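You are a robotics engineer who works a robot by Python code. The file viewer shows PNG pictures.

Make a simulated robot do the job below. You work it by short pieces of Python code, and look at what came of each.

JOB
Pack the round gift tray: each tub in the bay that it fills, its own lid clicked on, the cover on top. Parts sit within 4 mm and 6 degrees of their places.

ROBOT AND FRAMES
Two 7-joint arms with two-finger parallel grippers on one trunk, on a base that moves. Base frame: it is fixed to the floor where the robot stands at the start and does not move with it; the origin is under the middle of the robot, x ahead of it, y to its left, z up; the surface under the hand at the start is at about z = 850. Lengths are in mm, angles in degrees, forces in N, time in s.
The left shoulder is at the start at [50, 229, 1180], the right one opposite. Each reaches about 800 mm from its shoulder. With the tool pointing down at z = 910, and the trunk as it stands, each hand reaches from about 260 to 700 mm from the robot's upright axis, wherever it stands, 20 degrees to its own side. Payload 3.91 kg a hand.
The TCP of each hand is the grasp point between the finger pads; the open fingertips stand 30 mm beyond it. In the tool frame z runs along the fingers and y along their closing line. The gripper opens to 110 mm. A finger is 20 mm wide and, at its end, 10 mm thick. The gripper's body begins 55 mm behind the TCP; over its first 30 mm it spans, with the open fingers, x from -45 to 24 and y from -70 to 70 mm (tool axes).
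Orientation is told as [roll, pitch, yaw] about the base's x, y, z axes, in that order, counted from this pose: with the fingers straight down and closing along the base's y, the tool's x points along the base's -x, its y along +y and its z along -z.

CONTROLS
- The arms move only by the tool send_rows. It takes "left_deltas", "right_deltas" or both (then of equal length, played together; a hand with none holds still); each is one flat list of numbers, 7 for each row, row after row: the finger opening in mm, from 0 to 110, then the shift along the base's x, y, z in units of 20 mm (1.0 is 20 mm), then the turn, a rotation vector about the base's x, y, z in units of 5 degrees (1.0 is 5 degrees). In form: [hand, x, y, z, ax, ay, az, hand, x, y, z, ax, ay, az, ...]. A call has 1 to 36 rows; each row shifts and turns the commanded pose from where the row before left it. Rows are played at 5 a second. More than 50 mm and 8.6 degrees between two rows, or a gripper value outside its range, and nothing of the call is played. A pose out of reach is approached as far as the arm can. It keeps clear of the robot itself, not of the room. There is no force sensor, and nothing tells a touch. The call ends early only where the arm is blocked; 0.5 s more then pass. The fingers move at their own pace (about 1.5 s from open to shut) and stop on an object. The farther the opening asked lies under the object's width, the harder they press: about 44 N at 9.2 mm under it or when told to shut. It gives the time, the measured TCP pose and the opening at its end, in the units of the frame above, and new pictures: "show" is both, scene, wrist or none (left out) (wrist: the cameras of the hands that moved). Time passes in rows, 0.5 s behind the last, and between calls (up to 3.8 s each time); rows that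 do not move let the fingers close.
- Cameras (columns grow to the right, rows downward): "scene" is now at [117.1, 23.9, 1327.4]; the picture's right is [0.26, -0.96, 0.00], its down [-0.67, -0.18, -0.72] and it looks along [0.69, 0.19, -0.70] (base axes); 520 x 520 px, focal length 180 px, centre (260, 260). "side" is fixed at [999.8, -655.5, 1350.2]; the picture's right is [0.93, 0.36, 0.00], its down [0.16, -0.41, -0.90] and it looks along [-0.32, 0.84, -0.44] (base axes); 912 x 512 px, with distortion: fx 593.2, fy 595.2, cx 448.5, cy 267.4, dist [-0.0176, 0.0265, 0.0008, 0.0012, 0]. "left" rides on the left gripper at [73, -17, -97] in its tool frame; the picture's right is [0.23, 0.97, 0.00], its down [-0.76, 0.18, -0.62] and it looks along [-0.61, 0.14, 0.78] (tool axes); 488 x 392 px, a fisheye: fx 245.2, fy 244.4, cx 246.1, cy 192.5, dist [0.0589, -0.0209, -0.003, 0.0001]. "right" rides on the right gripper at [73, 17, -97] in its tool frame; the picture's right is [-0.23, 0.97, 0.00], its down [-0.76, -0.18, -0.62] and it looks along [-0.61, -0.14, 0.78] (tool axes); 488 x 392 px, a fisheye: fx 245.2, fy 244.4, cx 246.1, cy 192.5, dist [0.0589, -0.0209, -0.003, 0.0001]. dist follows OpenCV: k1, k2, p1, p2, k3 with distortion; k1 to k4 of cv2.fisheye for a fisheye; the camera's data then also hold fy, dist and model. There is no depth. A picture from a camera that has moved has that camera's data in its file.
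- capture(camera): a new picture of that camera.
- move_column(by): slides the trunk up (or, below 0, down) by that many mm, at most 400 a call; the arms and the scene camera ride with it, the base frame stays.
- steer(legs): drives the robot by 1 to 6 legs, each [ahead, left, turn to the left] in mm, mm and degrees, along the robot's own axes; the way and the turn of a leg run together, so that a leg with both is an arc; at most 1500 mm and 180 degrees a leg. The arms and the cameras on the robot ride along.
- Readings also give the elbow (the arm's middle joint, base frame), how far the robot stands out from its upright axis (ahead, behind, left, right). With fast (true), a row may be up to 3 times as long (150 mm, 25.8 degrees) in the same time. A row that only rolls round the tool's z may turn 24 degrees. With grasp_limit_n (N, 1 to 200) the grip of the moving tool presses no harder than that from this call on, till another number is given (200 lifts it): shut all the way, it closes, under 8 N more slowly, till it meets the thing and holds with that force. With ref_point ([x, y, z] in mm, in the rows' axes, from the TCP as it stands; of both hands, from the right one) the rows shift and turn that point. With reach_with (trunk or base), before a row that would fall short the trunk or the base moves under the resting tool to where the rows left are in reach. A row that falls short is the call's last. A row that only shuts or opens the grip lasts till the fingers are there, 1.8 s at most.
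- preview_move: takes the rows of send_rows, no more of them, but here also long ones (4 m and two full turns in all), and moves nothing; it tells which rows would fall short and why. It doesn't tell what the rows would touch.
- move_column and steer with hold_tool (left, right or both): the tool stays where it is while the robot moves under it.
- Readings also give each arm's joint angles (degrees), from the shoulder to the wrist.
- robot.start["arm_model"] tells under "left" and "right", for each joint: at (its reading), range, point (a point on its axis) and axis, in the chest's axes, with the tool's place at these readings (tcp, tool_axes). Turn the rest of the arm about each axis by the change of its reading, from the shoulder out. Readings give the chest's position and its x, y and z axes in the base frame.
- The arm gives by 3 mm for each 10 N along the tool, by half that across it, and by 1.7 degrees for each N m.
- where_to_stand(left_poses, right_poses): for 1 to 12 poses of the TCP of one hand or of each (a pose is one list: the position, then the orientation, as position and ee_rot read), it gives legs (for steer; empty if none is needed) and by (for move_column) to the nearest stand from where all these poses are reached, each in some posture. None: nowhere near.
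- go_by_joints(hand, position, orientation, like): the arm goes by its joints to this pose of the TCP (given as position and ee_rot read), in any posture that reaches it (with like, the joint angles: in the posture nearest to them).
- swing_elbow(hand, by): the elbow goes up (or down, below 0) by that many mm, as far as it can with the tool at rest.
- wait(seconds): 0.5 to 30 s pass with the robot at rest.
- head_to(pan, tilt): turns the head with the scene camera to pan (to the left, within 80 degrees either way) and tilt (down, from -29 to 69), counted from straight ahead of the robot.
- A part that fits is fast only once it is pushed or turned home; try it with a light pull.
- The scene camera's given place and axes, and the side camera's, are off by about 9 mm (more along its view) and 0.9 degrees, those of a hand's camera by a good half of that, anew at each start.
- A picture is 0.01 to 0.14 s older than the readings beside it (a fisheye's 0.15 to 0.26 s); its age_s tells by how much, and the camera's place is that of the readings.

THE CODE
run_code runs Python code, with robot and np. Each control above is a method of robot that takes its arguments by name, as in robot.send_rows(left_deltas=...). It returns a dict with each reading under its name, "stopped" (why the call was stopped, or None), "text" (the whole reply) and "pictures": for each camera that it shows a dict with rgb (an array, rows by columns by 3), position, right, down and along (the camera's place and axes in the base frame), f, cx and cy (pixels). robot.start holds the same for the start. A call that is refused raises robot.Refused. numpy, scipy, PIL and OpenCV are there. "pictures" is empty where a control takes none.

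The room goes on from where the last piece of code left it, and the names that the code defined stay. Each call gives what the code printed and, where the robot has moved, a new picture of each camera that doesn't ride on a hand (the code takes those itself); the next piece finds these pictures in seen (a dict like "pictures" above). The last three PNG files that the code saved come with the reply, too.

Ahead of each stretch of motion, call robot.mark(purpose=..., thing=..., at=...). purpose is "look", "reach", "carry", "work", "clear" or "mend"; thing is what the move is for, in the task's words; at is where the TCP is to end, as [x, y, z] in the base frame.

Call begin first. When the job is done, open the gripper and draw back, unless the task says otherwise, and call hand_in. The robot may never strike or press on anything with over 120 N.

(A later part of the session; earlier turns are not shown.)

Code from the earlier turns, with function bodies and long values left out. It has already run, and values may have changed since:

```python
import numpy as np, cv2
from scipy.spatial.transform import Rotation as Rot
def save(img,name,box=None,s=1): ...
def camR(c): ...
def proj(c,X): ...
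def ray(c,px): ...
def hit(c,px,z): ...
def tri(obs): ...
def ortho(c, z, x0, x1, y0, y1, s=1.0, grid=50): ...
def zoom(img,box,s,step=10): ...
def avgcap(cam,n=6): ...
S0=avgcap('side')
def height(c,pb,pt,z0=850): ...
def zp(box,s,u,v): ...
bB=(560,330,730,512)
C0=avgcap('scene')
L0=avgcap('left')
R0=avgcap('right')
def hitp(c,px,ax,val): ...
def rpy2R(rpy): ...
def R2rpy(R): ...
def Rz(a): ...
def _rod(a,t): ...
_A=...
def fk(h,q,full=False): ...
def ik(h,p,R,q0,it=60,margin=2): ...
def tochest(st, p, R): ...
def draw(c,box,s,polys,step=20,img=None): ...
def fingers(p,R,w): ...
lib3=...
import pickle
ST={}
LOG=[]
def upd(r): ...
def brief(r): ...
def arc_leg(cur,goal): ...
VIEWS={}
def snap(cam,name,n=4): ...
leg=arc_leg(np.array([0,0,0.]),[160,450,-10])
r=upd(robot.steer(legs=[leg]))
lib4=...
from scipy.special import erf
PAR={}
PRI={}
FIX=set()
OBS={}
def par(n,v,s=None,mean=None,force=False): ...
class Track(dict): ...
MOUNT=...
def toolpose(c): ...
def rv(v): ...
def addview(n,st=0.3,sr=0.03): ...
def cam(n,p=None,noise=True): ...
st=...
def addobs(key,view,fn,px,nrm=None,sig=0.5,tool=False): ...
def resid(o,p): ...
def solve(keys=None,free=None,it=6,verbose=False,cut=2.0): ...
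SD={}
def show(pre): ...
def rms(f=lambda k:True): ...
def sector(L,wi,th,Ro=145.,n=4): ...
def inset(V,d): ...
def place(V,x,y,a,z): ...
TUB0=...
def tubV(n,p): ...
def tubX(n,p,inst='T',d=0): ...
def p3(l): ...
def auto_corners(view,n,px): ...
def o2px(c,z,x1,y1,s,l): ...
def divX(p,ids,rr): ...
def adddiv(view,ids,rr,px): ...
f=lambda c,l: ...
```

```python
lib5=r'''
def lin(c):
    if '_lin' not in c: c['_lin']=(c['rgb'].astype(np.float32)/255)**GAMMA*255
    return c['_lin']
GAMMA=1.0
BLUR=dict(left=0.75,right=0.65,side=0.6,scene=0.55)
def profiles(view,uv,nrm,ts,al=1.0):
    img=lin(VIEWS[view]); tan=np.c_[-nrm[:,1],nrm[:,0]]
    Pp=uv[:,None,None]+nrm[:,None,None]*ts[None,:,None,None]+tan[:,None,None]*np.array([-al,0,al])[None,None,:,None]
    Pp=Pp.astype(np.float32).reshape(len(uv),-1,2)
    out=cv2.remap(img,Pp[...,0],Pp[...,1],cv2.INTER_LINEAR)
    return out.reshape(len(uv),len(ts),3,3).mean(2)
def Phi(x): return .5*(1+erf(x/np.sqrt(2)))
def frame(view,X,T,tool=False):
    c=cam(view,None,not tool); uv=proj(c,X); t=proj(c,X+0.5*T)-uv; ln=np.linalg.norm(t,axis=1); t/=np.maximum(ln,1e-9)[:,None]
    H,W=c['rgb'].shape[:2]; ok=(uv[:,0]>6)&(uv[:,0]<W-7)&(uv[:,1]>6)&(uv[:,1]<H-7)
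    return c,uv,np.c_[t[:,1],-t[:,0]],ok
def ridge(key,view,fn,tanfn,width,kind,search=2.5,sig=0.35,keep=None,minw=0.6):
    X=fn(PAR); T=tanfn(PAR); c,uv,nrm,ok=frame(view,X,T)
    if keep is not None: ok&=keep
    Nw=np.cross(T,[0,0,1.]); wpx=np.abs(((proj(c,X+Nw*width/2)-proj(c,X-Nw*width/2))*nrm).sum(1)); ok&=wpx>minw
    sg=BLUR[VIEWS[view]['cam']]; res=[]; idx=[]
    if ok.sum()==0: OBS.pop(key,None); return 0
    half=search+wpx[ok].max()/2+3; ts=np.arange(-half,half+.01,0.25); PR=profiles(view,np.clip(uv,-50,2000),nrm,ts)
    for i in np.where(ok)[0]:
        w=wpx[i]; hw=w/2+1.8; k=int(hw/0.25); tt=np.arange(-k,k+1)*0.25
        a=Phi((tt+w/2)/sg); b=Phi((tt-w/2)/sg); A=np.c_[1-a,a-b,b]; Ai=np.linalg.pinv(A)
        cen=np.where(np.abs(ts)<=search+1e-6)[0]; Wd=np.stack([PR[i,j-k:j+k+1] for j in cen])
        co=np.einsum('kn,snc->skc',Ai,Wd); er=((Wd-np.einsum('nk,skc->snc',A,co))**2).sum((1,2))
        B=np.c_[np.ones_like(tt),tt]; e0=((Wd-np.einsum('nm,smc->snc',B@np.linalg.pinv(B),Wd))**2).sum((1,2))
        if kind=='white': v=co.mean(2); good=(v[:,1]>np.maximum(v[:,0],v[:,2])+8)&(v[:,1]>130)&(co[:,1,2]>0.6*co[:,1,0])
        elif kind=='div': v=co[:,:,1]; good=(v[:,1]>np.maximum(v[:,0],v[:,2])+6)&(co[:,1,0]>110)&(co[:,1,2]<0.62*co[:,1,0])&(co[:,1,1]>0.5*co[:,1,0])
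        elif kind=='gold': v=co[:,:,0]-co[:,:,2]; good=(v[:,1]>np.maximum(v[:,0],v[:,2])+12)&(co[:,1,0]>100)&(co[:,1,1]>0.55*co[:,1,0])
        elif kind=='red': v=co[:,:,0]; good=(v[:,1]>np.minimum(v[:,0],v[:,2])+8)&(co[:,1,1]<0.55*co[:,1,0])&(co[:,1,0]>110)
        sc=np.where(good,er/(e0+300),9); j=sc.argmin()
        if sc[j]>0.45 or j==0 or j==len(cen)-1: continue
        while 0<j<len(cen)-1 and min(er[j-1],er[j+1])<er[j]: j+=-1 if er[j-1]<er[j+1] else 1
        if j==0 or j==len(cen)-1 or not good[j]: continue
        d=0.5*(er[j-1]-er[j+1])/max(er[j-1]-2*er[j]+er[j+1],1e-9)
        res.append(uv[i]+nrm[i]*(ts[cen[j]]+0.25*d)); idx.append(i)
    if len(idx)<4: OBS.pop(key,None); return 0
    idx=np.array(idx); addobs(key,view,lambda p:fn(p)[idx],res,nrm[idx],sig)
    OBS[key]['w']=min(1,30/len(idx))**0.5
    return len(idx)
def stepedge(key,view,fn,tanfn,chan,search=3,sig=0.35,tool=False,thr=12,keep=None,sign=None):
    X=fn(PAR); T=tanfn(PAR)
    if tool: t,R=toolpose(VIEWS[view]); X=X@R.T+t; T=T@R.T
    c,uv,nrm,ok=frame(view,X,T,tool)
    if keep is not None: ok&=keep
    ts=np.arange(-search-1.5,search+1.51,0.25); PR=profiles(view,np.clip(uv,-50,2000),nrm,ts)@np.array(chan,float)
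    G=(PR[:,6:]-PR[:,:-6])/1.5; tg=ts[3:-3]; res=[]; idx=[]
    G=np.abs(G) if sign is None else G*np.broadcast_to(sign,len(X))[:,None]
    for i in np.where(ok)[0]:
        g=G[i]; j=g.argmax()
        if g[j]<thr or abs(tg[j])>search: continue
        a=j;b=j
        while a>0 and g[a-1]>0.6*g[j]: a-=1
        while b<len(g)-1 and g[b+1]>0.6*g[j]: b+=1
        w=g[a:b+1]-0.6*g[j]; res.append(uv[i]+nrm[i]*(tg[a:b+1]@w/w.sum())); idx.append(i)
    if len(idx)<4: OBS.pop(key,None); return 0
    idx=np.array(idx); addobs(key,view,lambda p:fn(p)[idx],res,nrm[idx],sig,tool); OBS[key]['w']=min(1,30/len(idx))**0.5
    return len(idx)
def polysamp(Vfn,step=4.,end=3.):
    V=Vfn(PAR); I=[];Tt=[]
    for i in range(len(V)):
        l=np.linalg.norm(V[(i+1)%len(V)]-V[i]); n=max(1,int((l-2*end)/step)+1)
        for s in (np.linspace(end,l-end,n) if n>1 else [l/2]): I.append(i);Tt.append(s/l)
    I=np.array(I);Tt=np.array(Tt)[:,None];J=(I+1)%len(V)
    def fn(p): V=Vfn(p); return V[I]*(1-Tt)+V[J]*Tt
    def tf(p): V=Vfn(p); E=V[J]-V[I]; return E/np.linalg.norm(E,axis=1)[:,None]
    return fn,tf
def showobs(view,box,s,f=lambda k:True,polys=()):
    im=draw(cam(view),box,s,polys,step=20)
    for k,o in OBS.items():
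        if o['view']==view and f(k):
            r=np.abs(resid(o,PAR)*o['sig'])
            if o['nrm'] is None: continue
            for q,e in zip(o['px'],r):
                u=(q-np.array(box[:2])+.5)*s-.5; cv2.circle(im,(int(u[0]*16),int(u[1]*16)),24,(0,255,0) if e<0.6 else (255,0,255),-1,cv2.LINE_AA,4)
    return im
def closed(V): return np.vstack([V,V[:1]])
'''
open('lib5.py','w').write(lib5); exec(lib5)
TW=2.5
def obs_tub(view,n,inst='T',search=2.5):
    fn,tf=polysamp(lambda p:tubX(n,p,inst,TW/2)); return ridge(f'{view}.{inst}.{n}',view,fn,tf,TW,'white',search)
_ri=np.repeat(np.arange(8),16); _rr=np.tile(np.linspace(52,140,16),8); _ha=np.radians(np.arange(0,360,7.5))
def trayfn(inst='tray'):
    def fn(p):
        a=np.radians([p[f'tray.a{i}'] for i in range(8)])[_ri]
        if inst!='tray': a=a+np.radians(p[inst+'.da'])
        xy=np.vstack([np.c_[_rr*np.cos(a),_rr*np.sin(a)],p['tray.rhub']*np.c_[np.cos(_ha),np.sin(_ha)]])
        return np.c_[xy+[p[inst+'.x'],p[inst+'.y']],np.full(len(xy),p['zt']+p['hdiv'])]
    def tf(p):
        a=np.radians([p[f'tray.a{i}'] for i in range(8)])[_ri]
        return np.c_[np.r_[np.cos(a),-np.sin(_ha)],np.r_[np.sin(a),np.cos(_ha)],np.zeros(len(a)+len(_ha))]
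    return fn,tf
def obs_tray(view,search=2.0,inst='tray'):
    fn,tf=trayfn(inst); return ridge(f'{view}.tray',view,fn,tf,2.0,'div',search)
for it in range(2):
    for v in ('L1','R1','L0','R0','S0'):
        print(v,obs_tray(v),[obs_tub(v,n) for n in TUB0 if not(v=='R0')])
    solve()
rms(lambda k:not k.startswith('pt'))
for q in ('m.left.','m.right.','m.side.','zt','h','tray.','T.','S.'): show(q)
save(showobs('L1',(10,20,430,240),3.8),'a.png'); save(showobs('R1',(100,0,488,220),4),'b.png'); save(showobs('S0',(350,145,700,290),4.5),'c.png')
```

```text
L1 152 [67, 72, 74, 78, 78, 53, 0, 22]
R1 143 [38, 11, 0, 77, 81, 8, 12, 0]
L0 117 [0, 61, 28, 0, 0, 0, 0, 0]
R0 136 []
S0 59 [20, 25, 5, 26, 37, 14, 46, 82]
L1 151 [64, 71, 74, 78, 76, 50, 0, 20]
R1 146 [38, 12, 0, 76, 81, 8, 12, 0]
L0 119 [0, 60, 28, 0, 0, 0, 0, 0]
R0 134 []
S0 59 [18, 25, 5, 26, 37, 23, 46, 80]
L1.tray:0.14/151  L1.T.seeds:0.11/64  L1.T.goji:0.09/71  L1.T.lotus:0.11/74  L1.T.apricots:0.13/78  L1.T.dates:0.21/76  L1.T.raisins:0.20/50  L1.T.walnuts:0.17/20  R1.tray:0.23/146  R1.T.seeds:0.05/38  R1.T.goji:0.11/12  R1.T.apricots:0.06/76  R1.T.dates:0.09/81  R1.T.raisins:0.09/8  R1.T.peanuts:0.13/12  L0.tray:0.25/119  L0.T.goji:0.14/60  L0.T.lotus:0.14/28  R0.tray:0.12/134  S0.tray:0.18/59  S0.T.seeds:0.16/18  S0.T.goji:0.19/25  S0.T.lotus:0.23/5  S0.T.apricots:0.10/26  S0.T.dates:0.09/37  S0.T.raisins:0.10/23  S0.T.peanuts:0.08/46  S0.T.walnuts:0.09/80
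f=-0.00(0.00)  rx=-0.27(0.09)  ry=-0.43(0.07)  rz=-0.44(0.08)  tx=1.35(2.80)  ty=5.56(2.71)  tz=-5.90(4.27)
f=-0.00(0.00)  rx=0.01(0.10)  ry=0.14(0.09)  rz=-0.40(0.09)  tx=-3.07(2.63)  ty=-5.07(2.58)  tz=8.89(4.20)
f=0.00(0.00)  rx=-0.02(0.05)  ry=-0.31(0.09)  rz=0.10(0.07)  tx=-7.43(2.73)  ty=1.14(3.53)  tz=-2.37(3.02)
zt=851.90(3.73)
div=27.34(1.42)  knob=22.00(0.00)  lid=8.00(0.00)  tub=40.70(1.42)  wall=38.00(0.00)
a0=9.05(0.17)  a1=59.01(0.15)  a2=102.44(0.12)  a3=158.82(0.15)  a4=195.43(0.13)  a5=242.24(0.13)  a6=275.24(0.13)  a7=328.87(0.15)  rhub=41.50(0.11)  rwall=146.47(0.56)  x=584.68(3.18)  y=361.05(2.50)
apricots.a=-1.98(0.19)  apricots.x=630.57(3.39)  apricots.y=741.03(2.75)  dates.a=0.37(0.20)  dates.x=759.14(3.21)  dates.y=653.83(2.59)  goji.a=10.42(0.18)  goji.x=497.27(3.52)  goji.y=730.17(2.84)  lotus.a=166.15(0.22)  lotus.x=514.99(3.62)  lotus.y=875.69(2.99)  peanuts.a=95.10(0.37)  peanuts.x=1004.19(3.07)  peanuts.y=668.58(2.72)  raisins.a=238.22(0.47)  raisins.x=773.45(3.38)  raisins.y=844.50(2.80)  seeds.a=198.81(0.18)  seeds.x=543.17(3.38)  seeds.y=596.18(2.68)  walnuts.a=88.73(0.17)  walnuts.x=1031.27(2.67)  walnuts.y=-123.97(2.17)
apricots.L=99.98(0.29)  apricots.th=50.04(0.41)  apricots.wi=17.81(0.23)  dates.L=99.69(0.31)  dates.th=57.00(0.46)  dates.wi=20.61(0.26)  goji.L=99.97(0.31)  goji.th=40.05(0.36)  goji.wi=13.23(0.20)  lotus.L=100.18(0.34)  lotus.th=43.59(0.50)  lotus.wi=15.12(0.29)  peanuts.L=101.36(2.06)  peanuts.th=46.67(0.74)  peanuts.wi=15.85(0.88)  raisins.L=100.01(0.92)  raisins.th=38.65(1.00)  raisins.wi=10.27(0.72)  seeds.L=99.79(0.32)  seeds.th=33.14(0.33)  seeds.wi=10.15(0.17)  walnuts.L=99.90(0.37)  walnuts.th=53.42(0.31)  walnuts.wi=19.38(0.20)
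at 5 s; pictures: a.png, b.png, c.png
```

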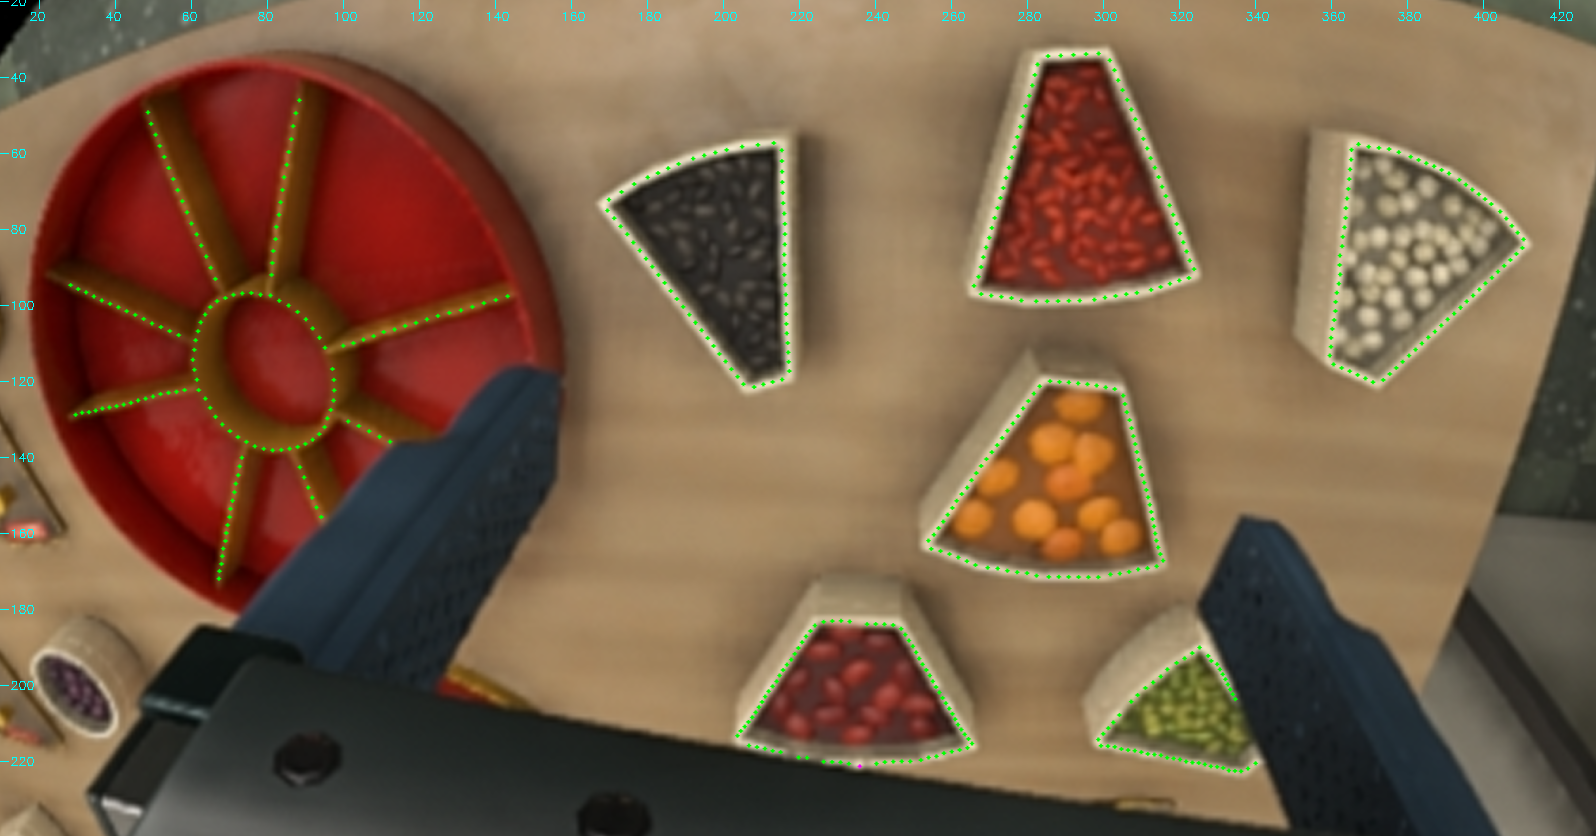

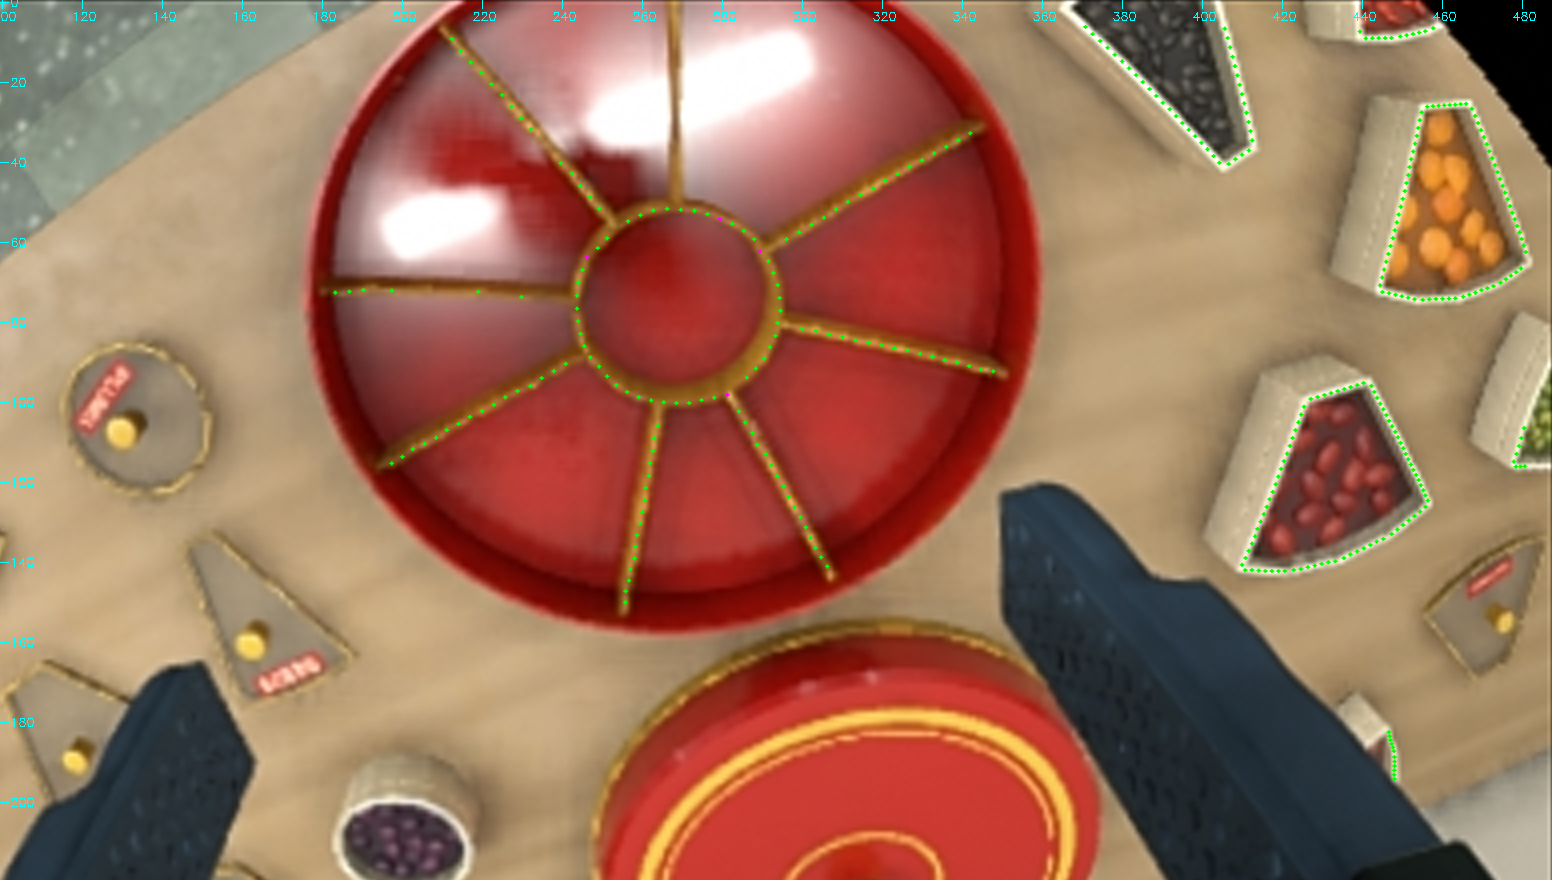

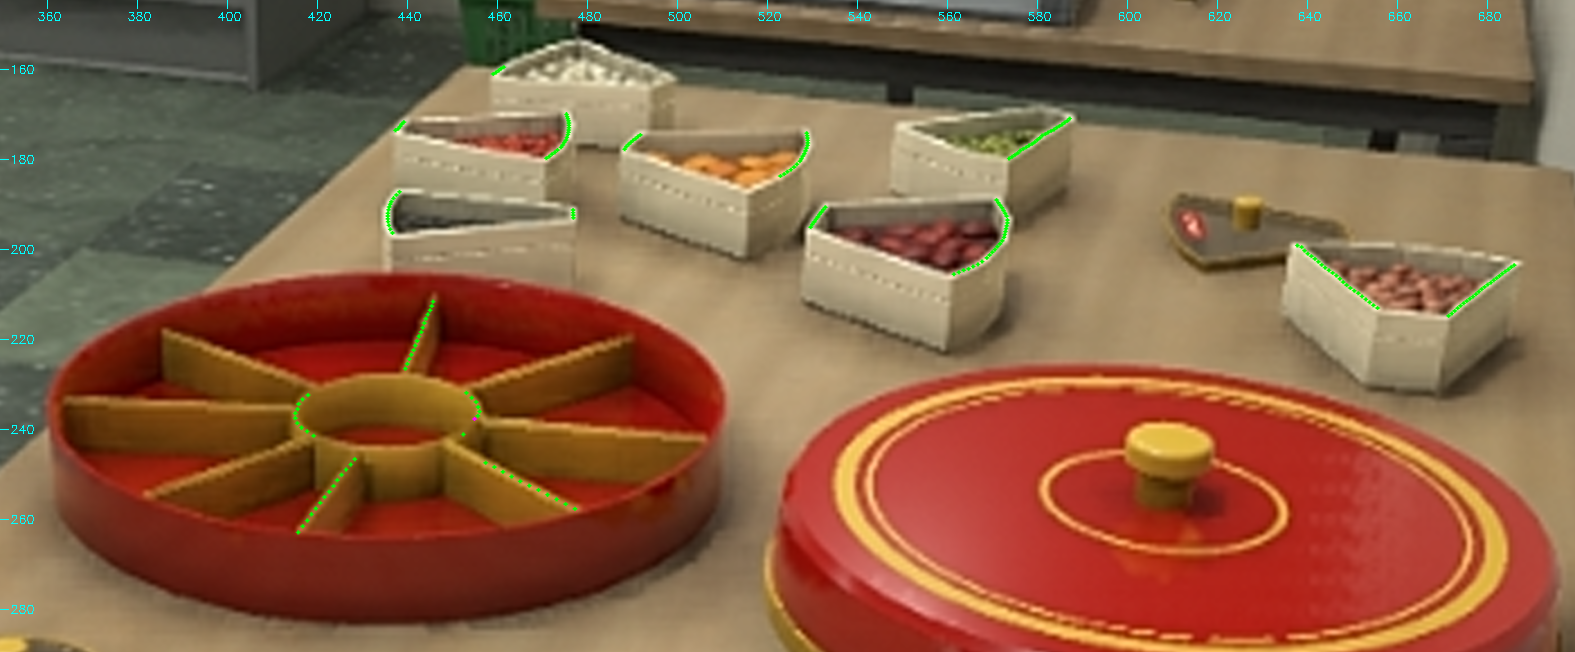

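```python
THS=dict(seeds=33.333,raisins=36.667,goji=40,lotus=43.333,peanuts=46.667,apricots=50,walnuts=53.333,dates=56.667)
BAY=dict(apricots=0,lotus=1,dates=2,raisins=3,peanuts=4,seeds=5,walnuts=6,goji=7)
par('S.ri',44.5,0.5); par('S.Ro',144.5,1); par('S.g',3,0.5)
def tubV(n,p):
    th=THS[n]; h=np.radians(th/2); return sector(p['S.Ro']-p['S.ri'],p['S.ri']*np.tan(h)-p['S.g']/np.cos(h),th,p['S.Ro'])
for k in list(PAR):
    if k.startswith('S.') and k.count('.')==2: del PAR[k]
_order=sorted(BAY,key=BAY.get); DIVA=np.r_[0,np.cumsum([THS[n] for n in _order])][:8]
print([round(PAR[f'tray.a{i}']-DIVA[i],2) for i in range(8)])
par('tray.a',9.0)
for i in range(8): del PAR[f'tray.a{i}']
def trayfn(inst='tray'):
    def fn(p):
        a=np.radians(DIVA+p[inst+'.a'])[_ri]
        xy=np.vstack([np.c_[_rr*np.cos(a),_rr*np.sin(a)],p['tray.rhub']*np.c_[np.cos(_ha),np.sin(_ha)]])
        return np.c_[xy+[p[inst+'.x'],p[inst+'.y']],np.full(len(xy),p['zt']+p['hdiv'])]
    def tf(p):
        a=np.radians(DIVA+p[inst+'.a'])[_ri]
        return np.c_[np.r_[np.cos(a),-np.sin(_ha)],np.r_[np.sin(a),np.cos(_ha)],np.zeros(len(a)+len(_ha))]
    return fn,tf
for k in list(OBS):
    if k.startswith('pt.') and (k.endswith('tray') or not k.startswith('pt.S0')): del OBS[k]
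for v in ('L1','R1','L0','R0','S0'): obs_tray(v)
par('F.x',10,0.4); par('F.z',30,0.4); par('F.y',0,0.3); par('F.t',10,0.5)
def obs_fing(view,w=110,search=3):
    def fn(p):
        o=[]
        for sg in (1,-1):
            y=sg*(w/2+p['F.y'])
            o+=[[-p['F.x'],y,z] for z in np.linspace(-12,26,20)]
            o+=[[x,y,p['F.z']] for x in np.linspace(-7.5,7.5,10)]
            o+=[[p['F.x'],y+sg*d,p['F.z']] for d in np.linspace(2.5,7,5)]
            o+=[[p['F.x'],y+sg*p['F.t'],z] for z in np.linspace(12,24,6)]
        return np.array(o)
    T=np.array(([[0,0,1.]]*20+[[1.,0,0]]*10+[[0,1.,0]]*5+[[0,0,1.]]*6)*2)
    return stepedge(f'{view}.fing',view,fn,lambda p:T,(1,0,0),search,sig=0.5,tool=True,thr=15)
for s in (6,3,2):
    print([obs_fing(v,110,s) for v in ('L0','L1','R0','R1')]); solve()
rms(lambda k:'fing' in k or 'tray' in k)
for q in ('m.left.','m.right.','m.side.','zt','h','tray.','F.','S.'): show(q)
def fpolys(view,w):
    t,R=toolpose(VIEWS[view]); return [(f,(255,255,0)) for f in fingers(t,R,w)]
save(showobs('L1',(90,100,400,250),5,lambda k:'fing' in k,fpolys('L1',110)),'a.png'); save(showobs('R1',(100,110,420,260),5,lambda k:'fing' in k,fpolys('R1',110)),'b.png')
for v in ('L0','L1','R0','R1'): t,R=toolpose(VIEWS[v]); print(v,t.round(1),R2rpy(R).round(2))
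```

```text
[np.float64(9.05), np.float64(9.01), np.float64(9.11), np.float64(8.82), np.float64(8.77), np.float64(8.9), np.float64(8.58), np.float64(8.87)]
[43, 51, 40, 23]
[45, 54, 39, 26]
[54, 53, 34, 22]
L1.tray:0.17/151  R1.tray:0.28/146  L0.tray:0.28/118  R0.tray:0.17/134  S0.tray:0.17/59  L0.fing:0.24/54  L1.fing:0.35/53  R0.fing:0.47/34  R1.fing:0.88/22
f=-0.00(0.00)  rx=-0.40(0.07)  ry=-0.43(0.05)  rz=-0.49(0.04)  tx=-1.66(0.17)  ty=6.75(0.35)  tz=0.81(0.78)
f=0.00(0.00)  rx=0.64(0.08)  ry=0.31(0.05)  rz=-0.50(0.04)  tx=-2.96(0.15)  ty=-10.54(0.33)  tz=11.04(0.74)
f=-0.00(0.00)  rx=-0.04(0.04)  ry=-0.42(0.05)  rz=0.12(0.04)  tx=-8.06(1.24)  ty=5.92(1.21)  tz=0.49(1.79)
zt=848.45(1.65)
div=27.33(1.42)  knob=22.00(0.00)  lid=8.00(0.00)  tub=40.64(1.42)  wall=38.00(0.00)
a=8.82(0.05)  rhub=41.33(0.09)  rwall=146.47(0.56)  x=586.98(0.53)  y=359.24(0.30)
t=9.40(0.17)  x=9.61(0.10)  y=-0.22(0.27)  z=29.94(0.40)
Ro=144.93(0.38)  g=3.17(0.14)  ri=45.35(0.35)
L0 [ 316.8  269.1 1152.5] [-0.11  0.    0.01]
L1 [ 517.7  656.8 1152.7] [-0.04 -0.06 -9.75]
R0 [ 414.1  -44.1 1199.7] [0. 0. 0.]
R1 [ 560.8  333.1 1200.2] [ 0.08 -0.04 -9.74]
at 5 s; pictures: a.png, b.png
```

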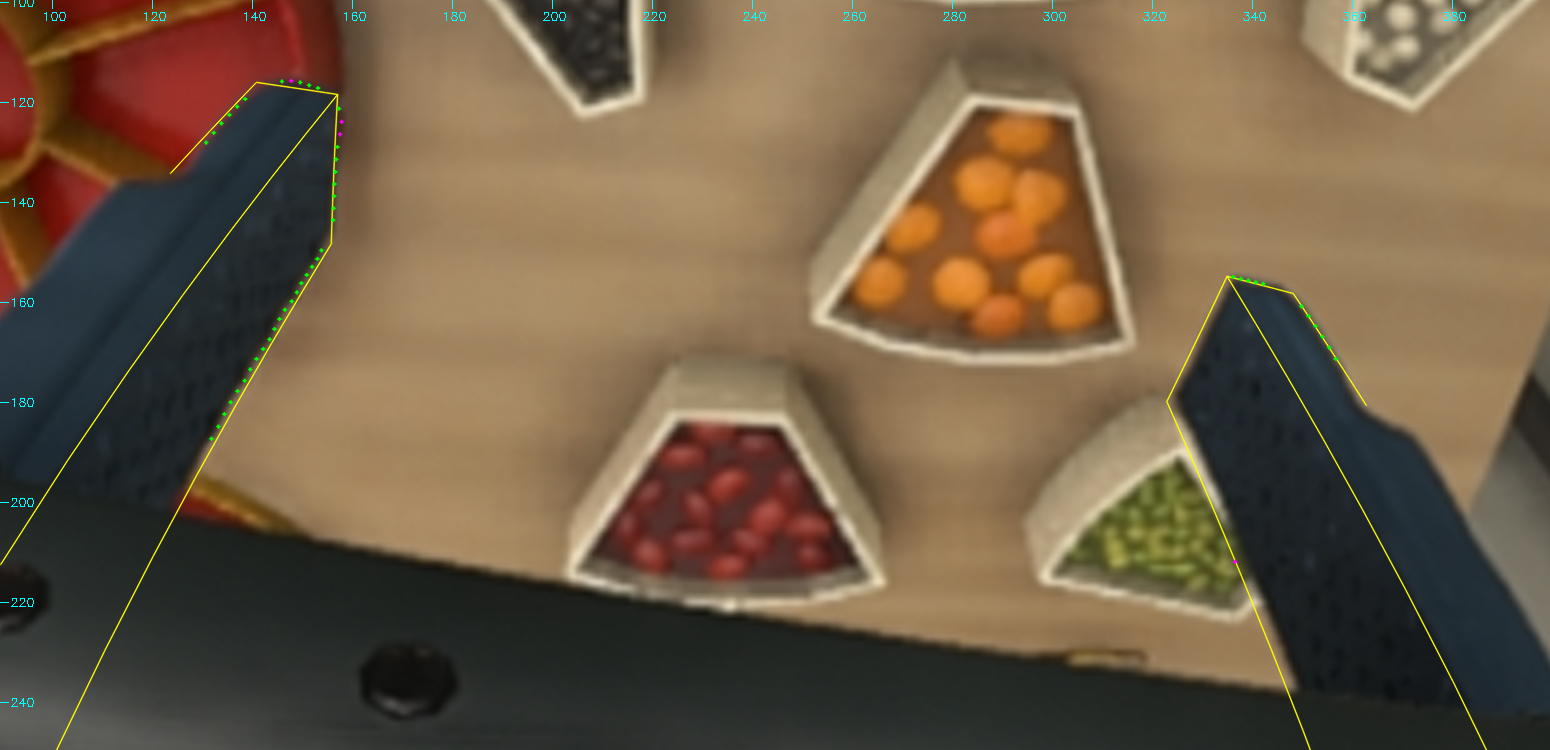

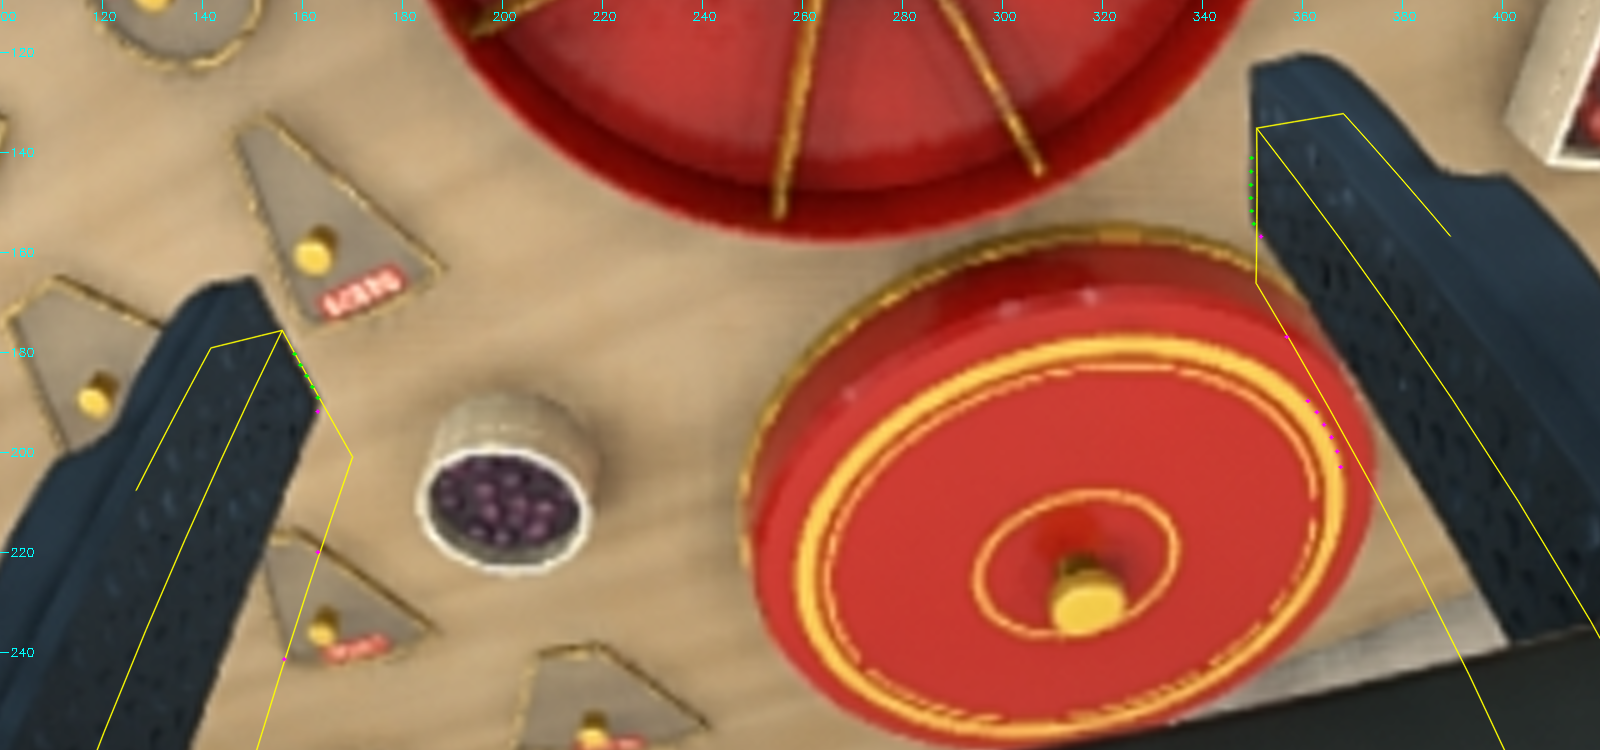

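```python
for k in list(OBS):
    if k.endswith('fing'): del OBS[k]
for k,v in dict(x=10,z=30,y=0,t=10).items(): PAR['F.'+k]=v
tips=lambda p:np.array([[10,-55,30],[-10,-55,30],[10,55,30],[-10,55,30.]])
addobs('tip.L','L1',tips,[zp((90,100),5,*q) for q in [(337,92),(330,245),(1230,275),(1174,400)]],sig=0.5,tool=True)
addobs('tip.R','R1',tips,[zp((100,110),5,*q) for q in [(253,275),(321,410),(1250,67),(1252,225)]],sig=0.5,tool=True)
solve(cut=30); print(resid(OBS['tip.L'],PAR).round(1)*.5,resid(OBS['tip.R'],PAR).round(1)*.5)
del OBS['tip.L'],OBS['tip.R']
for s in (2,1.5):
    print([obs_fing(v,110,s) for v in ('L0','L1','R0','R1')]); solve()
rms(lambda k:'fing' in k or 'tray' in k)
for q in ('m.left.','m.right.','m.side.','zt','h','tray.','F.','S.'): show(q)
save(showobs('L1',(90,100,400,250),5,lambda k:'fing' in k,fpolys('L1',110)),'a.png'); save(showobs('R1',(100,110,420,260),5,lambda k:'fing' in k,fpolys('R1',110)),'b.png')
```

```text
[-0.3  -0.25 -0.15 -0.75  0.5   0.15 -0.55  0.25] [ 0.    0.05  0.75 -0.05  0.05 -0.45 -0.05  0.8 ]
[81, 81, 73, 82]
[81, 81, 72, 82]
L1.tray:0.16/151  R1.tray:0.26/146  L0.tray:0.26/118  R0.tray:0.14/134  S0.tray:0.18/59  L0.fing:0.20/81  L1.fing:0.24/81  R0.fing:0.26/72  R1.fing:0.16/82
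f=0.00(0.00)  rx=-0.07(0.07)  ry=-0.40(0.05)  rz=-0.32(0.04)  tx=-1.92(0.14)  ty=5.68(0.33)  tz=1.43(0.77)
f=-0.00(0.00)  rx=0.01(0.07)  ry=0.18(0.05)  rz=-0.27(0.03)  tx=-1.24(0.14)  ty=-1.85(0.30)  tz=16.24(0.71)
f=-0.00(0.00)  rx=-0.04(0.04)  ry=-0.19(0.04)  rz=0.19(0.04)  tx=0.24(1.16)  ty=6.00(1.20)  tz=-0.21(1.77)
zt=848.81(1.64)
div=27.25(1.42)  knob=22.00(0.00)  lid=8.00(0.00)  tub=40.72(1.42)  wall=38.00(0.00)
a=8.98(0.05)  rhub=41.34(0.09)  rwall=146.47(0.56)  x=590.54(0.51)  y=359.04(0.30)
t=9.07(0.12)  x=9.59(0.07)  y=-0.05(0.27)  z=29.97(0.40)
Ro=144.69(0.38)  g=3.14(0.14)  ri=45.21(0.35)
at 5 s; pictures: a.png, b.png
```

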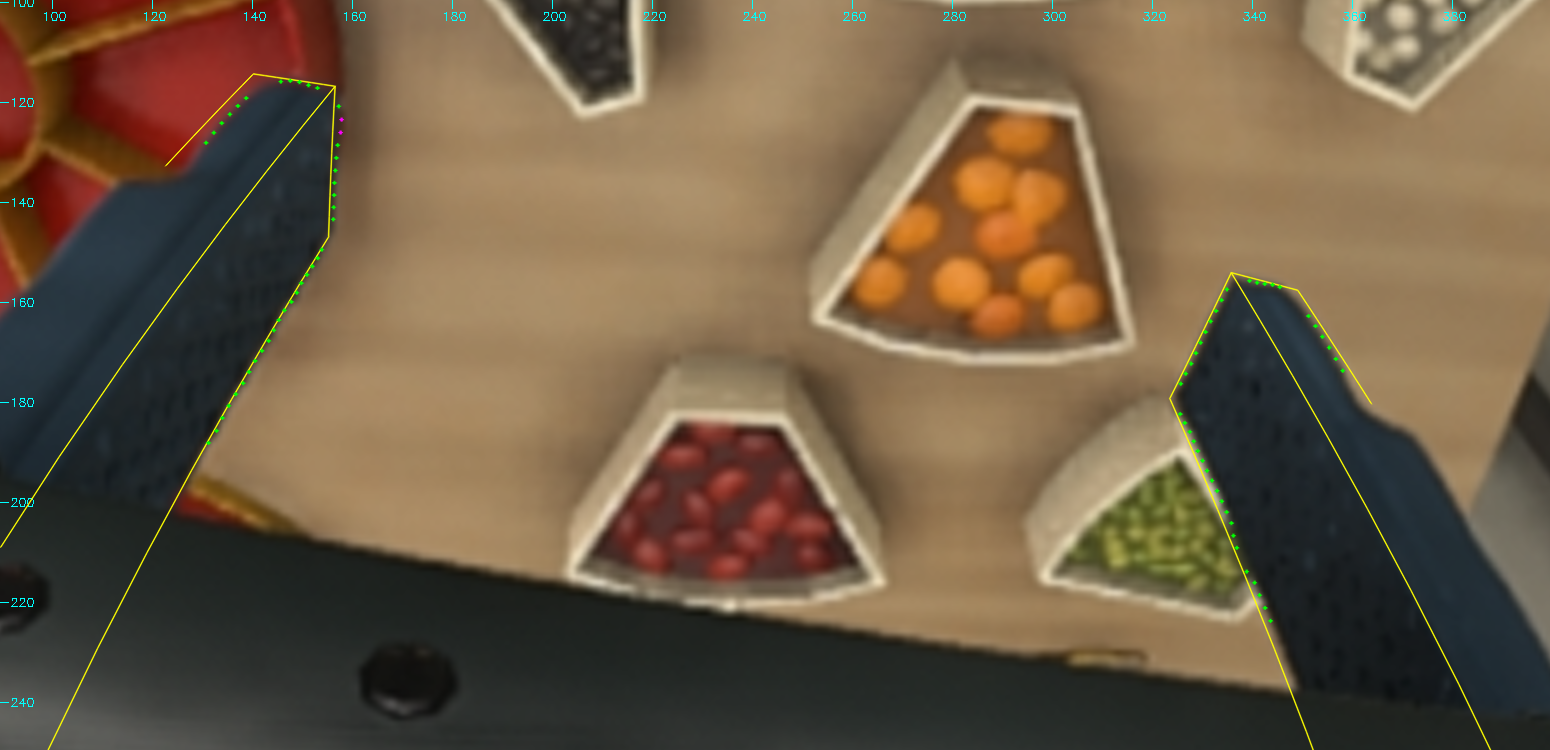

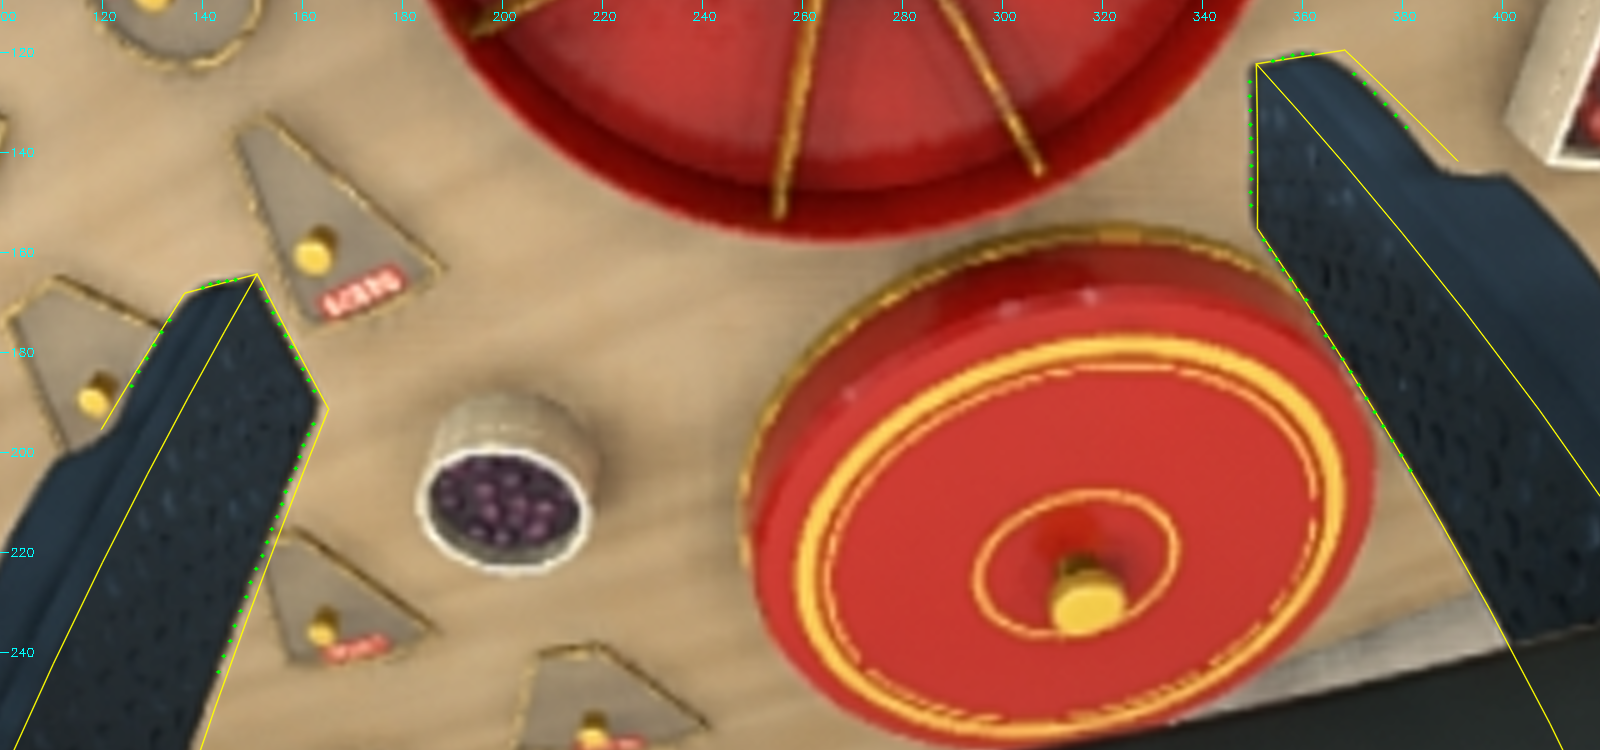

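```python
lib6=r'''
def prof(n,ramp=2.5):
    if n<=1: return np.ones(1)
    t=np.arange(n)+.5; v=np.minimum(1,np.minimum(t,n-t)/min(ramp,n/2)); v=np.sin(v*np.pi/2); return v/v.sum()
def nrows(d,a=0,v=42,va=8.0,ramp=2.5):
    n=1
    while prof(n,ramp).max()*d>v or prof(n,ramp).max()*abs(a)>va: n+=1
    return n
def build(segs,w,N=None):
    # segs: (start row, rows, shift xyz, rotvec deg) laid over each other; w: opening or list of (row, opening)
    n=max([s[0]+s[1] for s in segs]+[N or 1]); D=np.zeros((n,6))
    for s,k,dp,dr in segs: D[s:s+k]+=prof(k)[:,None]*np.r_[dp,dr]
    W=np.full(n,float(w)) if np.isscalar(w) else np.interp(np.arange(n),[a for a,b in w],[b for a,b in w])
    return np.c_[W,D[:,:3]/20,D[:,3:]/5]
def flat(R): return [float(round(x,5)) for x in np.asarray(R).ravel()]
def pose(h):
    c=robot.capture(camera=h)['pictures'][h]; c['cam']=h; return toolpose(c)
def yawof(R): return R2rpy(R)[2]
YAW={}
def curyaw(h,R):
    y=yawof(R); y+=360*np.round((YAW.get(h,0)-y)/360); YAW[h]=y; return y
def level(R,tilt=None):
    # small turn that makes the tool upright
    return np.degrees(Rot.from_matrix(rpy2R([0,0,yawof(R)])@R.T).as_rotvec())
def path(h,goal,yaw,w,up=0,top=None,p0=None,R0=None,v=42,lead=None,vz=28):
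    """rise to height top (if any), travel and turn, sink to goal; the three parts flow into each other"""
    if p0 is None: p0,R0=pose(h); y0=curyaw(h,R0)
    else: y0=R0; R0=rpy2R([0,0,y0])
    goal=np.array(goal,float); d=goal-p0; dy=yaw-y0; lv=level(R0); segs=[]; s=0
    nh=nrows(np.hypot(*d[:2]),dy,v)
    if top is None:
        nh=nrows(np.linalg.norm(d),dy,v); nh=max(nh,2)
        segs=[(0,nh,d,[0,0,dy])]
    else:
        u=max(top,p0[2])-p0[2]; dn=goal[2]-p0[2]-u
        if u>0.5:
            nu=max(2,nrows(u,0,vz)); segs.append((0,nu,[0,0,u],[0,0,0]))
            s=min(int(np.searchsorted(np.cumsum(prof(nu))*u,up-1e-6))+1,nu) if up>0 else 0
        else: dn=d[2]
        segs.append((s,nh,[d[0],d[1],0],[0,0,dy]))
        if abs(dn)>1e-6:
            nd=max(2,nrows(abs(dn),0,20)); s2=max(s,s+nh-(nd if lead is None else lead)); segs.append((s2,nd,[0,0,dn],[0,0,0]))
    segs.append((0,1,[0,0,0],lv*0)); R=build(segs,w)
    # levelling goes into the first row that does not turn much
    R[0,4:]+=lv/5
    assert np.linalg.norm(R[:,1:4],axis=1).max()<2.5 and np.linalg.norm(R[:,4:],axis=1).max()<1.72,(np.linalg.norm(R[:,1:4],axis=1).max(),np.linalg.norm(R[:,4:],axis=1).max())
    return R
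def pad(R,n): return np.vstack([R,np.tile(np.r_[R[-1,0],np.zeros(6)],(n-len(R),1))]) if n>len(R) else R
def send(L=None,R=None,**kw):
    n=max(len(x) for x in (L,R) if x is not None); a={}
    if L is not None: a['left_deltas']=flat(pad(L,n))
    if R is not None: a['right_deltas']=flat(pad(R,n))
    r=upd(robot.send_rows(**a,**kw))
    for h,x in (('left',L),('right',R)):
        if x is not None: YAW[h]=YAW.get(h,0)+x[:,6].sum()*5
    print(n,'rows;',end=' '); brief(r)
    if r['stopped']: print(r['text'])
    return r
def prev(L=None,R=None):
    n=max(len(x) for x in (L,R) if x is not None); a={}
    if L is not None: a['left_deltas']=flat(pad(L,n))
    if R is not None: a['right_deltas']=flat(pad(R,n))
    return robot.preview_move(**a)
def coarse(h,wps,w=110):
    p,R=pose(h); y=curyaw(h,R); rows=[]
    for q,yy in wps:
        q=np.array(q,float); rows.append(np.r_[w,(q-p)/20,0,0,(yy-y)/5]); p=q;y=yy
    return np.array(rows)
'''
open('lib6.py','w').write(lib6); exec(lib6)
def tubpose(n,inst='T'): return np.array([PAR[f'{inst}.{n}.x'],PAR[f'{inst}.{n}.y']]),PAR[f'{inst}.{n}.a']
def baypose(n,inst='tray'):
    a=PAR[inst+'.a']+DIVA[BAY[n]]+THS[n]/2; r=(PAR['S.Ro']+PAR['S.ri'])/2
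    return np.array([PAR[inst+'.x']+r*np.cos(np.radians(a)),PAR[inst+'.y']+r*np.sin(np.radians(a))]),a
PL={}
for n in ('goji','lotus','apricots','seeds','dates','raisins'):
    (t,a),(b,ba)=tubpose(n),baypose(n); y=(a+90)%180; dy=(ba-a+180)%360-180; PL[n]=(y,y+dy)
    print(n,t.round(1),round(y,1),b.round(1),round(y+dy,1))
def wps(ns):
    o=[]
    for n in ns:
        t=tubpose(n)[0]; b=baypose(n)[0]; y0,y1=PL[n]
        o+=[([*t,960],y0),([*t,911],y0),([*t,985],y0),([*b,975],y1),([*b,918],y1),([*b,975],y1)]
    return o
for ns in (['goji','lotus'],['apricots','seeds'],['dates','raisins']):
    r=prev(L=coarse('left',wps(ns))); print(r['text'])
print(r.keys())
```

```text
goji [502.9 726.2] 100.6 [683.7 340.9] 79.0
lotus [520.4 870.6] 76.3 [606.  452.7] -9.4
apricots [635.6 737.3] 88.1 [669.3 412.1] 124.0
seeds [548.7 593.2] 108.8 [572.4 265.8] 169.0
dates [764.  650.8] 90.5 [528.7 431.1] 220.6
raisins [777.1 840.7] 149.1 [495.7 363.5] 87.3
left hand would fall short: row 4, 5, 6, 7, 10, 11, 12 (row 4: joint 1, 2 at its end (1 is at the shoulder); short by 182.0 mm and 9.0 degrees; another posture of the arm reaches the last pose; with reach_with the robot looks for a place from which the rows are in reach)
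left hand would fall short: row 4, 5, 6, 7, 10, 11, 12 (row 4: joint 1, 2 at its end (1 is at the shoulder); short by 117.0 mm and 13.0 degrees; the last pose is in reach with the trunk moved by 50.0 mm; with reach_with the robot looks for a place from which the rows are in reach)
left hand would fall short: row 2, 3, 4, 5, 6, 7, 8, 10, 11, 12 (row 2: joint 1, 2 at its end (1 is at the shoulder); short by 44.0 mm and 0.0 degrees; another posture of the arm reaches the last pose; with reach_with the robot looks for a place from which the rows are in reach)
dict_keys(['stopped', 'text', 'left hand would fall short', 'pictures'])
at 5 s; pictures: scene, side
```

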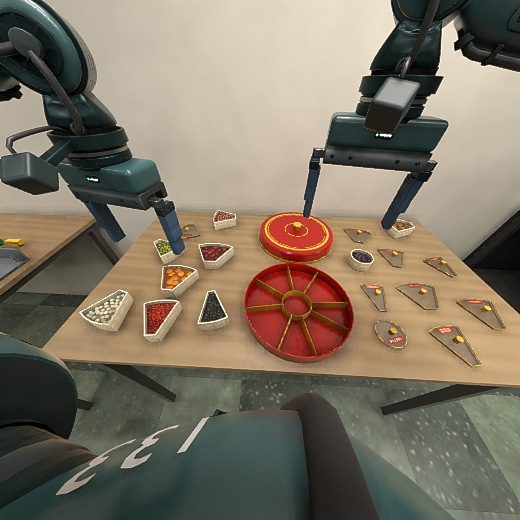

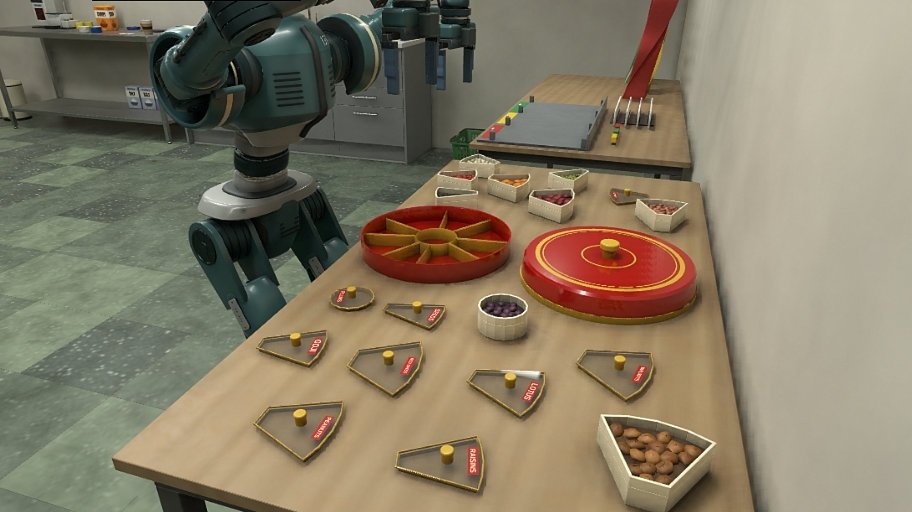

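```python
def stand():
    return (*ST['chest position'][:2],ST['robot x, y, heading'][2],ST['chest position'][2])
def family(h,p,yaw,st=None,seed=None,R=None):
    st=stand() if st is None else st
    pc,Rc=tochest(st,p,rpy2R([0,0,yaw]) if R is None else R); out=[]
    rng=np.random.default_rng(0)
    for k in range(14):
        q0=np.array([rng.uniform(20,130),rng.uniform(10,80),rng.uniform(-130,-40),rng.uniform(50,120),rng.uniform(-120,-50),rng.uniform(60,110),rng.uniform(-150,150)])
        q,e=ik(h,pc,Rc,q0,80)
        if e<0.5 and q[1]<90 and q[5]>0:
            P_,R_,pts,_=fk(h,q,True); m=np.minimum(q-_A[h]['rng'][:,0],_A[h]['rng'][:,1]-q).min(); out.append((m,q,pts[3]))
    return sorted(out,key=lambda x:x[2][2])
for n in ('goji','lotus','seeds','dates','raisins'):
    for lab,p,y in (('pick',tubpose(n)[0],PL[n][0]),('put',baypose(n)[0],PL[n][1])):
        F=family('left',[*p,915],y)
        if F:
            b=max(F,key=lambda x:x[0]); print(n,lab,len(F),round(b[0]),b[1].round(0),b[2].round(0))
        else: print(n,lab,'none')
print()
for m,q,e in family('left',[*tubpose('goji')[0],1000],PL['goji'][0]): print(round(m),q.round(0),e.round(0))
```

```text
goji pick 14 10 [  99.   88. -117.  134. -102.   77.  -22.] [ 80. 538.  -4.]
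goji put 13 27 [ 80.   4. -88.  61. -99.  86. -34.] [356. 228. -53.]
lotus pick none
lotus put 9 40 [  93.   27. -107.  100.  -90.   74. -107.] [335. 353.   8.]
seeds pick 14 19 [ 104.   53. -122.  125.  -95.   68.    9.] [245. 467.  38.]
seeds put 11 18 [  79.   -5.  -90.   72. -101.   87.   76.] [351. 182. -58.]
dates pick 13 39 [  92.   42. -108.   70.  -83.   75.  -52.] [294. 422.   1.]
dates put 9 31 [ 84.  26. -98. 113. -99.  83. 138.] [336. 346. -34.]
raisins pick 12 37 [  91.   53. -110.   53.  -78.   75.  -23.] [251. 466.  -3.]
raisins put 13 34 [  90.   11. -104.  107.  -94.   76.   14.] [358. 269.  -3.]
at 5 s; pictures: none, as the robot has not moved
```

```python
def family(h,p,yaw,st=None,R=None,n=30):
    st=stand() if st is None else st
    pc,Rc=tochest(st,p,rpy2R([0,0,yaw]) if R is None else R); out=[]
    rng=np.random.default_rng(0)
    for k in range(n):
        q0=np.array([rng.uniform(-30,130),rng.uniform(10,80),rng.uniform(-130,10),rng.uniform(50,120),rng.uniform(-120,-50),rng.uniform(60,110),rng.uniform(-150,150)])
        q,e=ik(h,pc,Rc,q0,80)
        if e<0.5 and q[1]<90 and q[5]>0:
            P_,R_,pts,_=fk(h,q,True); m=np.minimum(q-_A[h]['rng'][:,0],_A[h]['rng'][:,1]-q).min(); out.append((m,q,pts[3]))
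    return sorted(out,key=lambda x:x[2][2])
for n,z in (('lotus',912),('lotus',980),('goji',912),('goji',1000),('apricots',1000)):
    print(n,z)
    for m,q,e in family('left',[*tubpose(n)[0],z],PL[n][0])[::3]: print('  ',round(m),q.round(0),e.round(0))
```

```text
lotus 912
   4 [ -21.   52.   34.  117. -120.  111.  -91.] [  -1.  480. -176.]
   13 [ -31.   60.   36.  117. -113.  102.  -86.] [ -12.  503. -133.]
   19 [ -40.   65.   39.  117. -109.   96.  -84.] [ -15.  515. -103.]
lotus 980
   2 [ -26.   63.   43.  119. -106.  113.  -84.] [   6.  511. -123.]
   4 [ -29.   64.   44.  119. -105.  111.  -83.] [   3.  514. -114.]
   12 [ 75. -10.  80. 119.  99. 103. 159.] [350. 195. -74.]
goji 912
   7 [  -8.   58.    4.  134. -117.  108.  -33.] [  49.  493. -164.]
   10 [  -8.   65.    1.  134. -113.  102.  -30.] [  51.  509. -134.]
   10 [  -8.   69.   -0.  134. -111.   98.  -28.] [  54.  518. -113.]
   10 [  -1.   83.  -14.  134. -106.   84.  -24.] [ 68. 536. -44.]
   10 [  21.   87.  -38.  134. -104.   80.  -23.] [ 75. 538. -21.]
   10 [  39.   88.  -56.  134. -104.   79.  -22.] [ 77. 538. -16.]
   10 [  49.   88.  -67.  134. -104.   78.  -22.] [ 78. 538. -13.]
   10 [  75.   88.  -93.  134. -103.   77.  -22.] [ 79. 538.  -9.]
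   10 [  89.   88. -108.  134. -103.   77.  -22.] [ 80. 538.  -6.]
goji 1000
   4 [  6.  71.   5. 137. -96. 111. -24.] [ 80. 522. -98.]
   7 [  4.  76.   4. 137. -93. 106. -24.] [ 75. 531. -70.]
   7 [-11.  89.  14. 137. -89.  92. -23.] [ 69. 539.  -4.]
apricots 1000
   2 [  43.   61.  -28.  107. -106.  113.  -51.] [ 171.  496. -103.]
   2 [  43.   61.  -28.  107. -106.  113.  -51.] [ 171.  496. -103.]
   3 [  45.   62.  -31.  107. -104.  112.  -51.] [169. 499. -96.]
   5 [  47.   64.  -34.  107. -103.  110.  -50.] [168. 503. -87.]
   10 [ 54.  68. -44. 107. -99. 105. -49.] [164. 510. -66.]
   13 [ 60.  70. -52. 107. -97. 102. -49.] [163. 514. -51.]
   16 [ 66.  71. -60. 107. -95.  99. -49.] [161. 516. -38.]
   20 [ 78.  73. -74. 107. -92.  95. -48.] [160. 519. -18.]
   25 [ 94.  73. -93. 107. -89.  90. -48.] [159. 520.   7.]
   30 [ 112.   72. -114.  107.  -85.   85.  -49.] [159. 518.  35.]
at 5 s; pictures: none, as the robot has not moved
```

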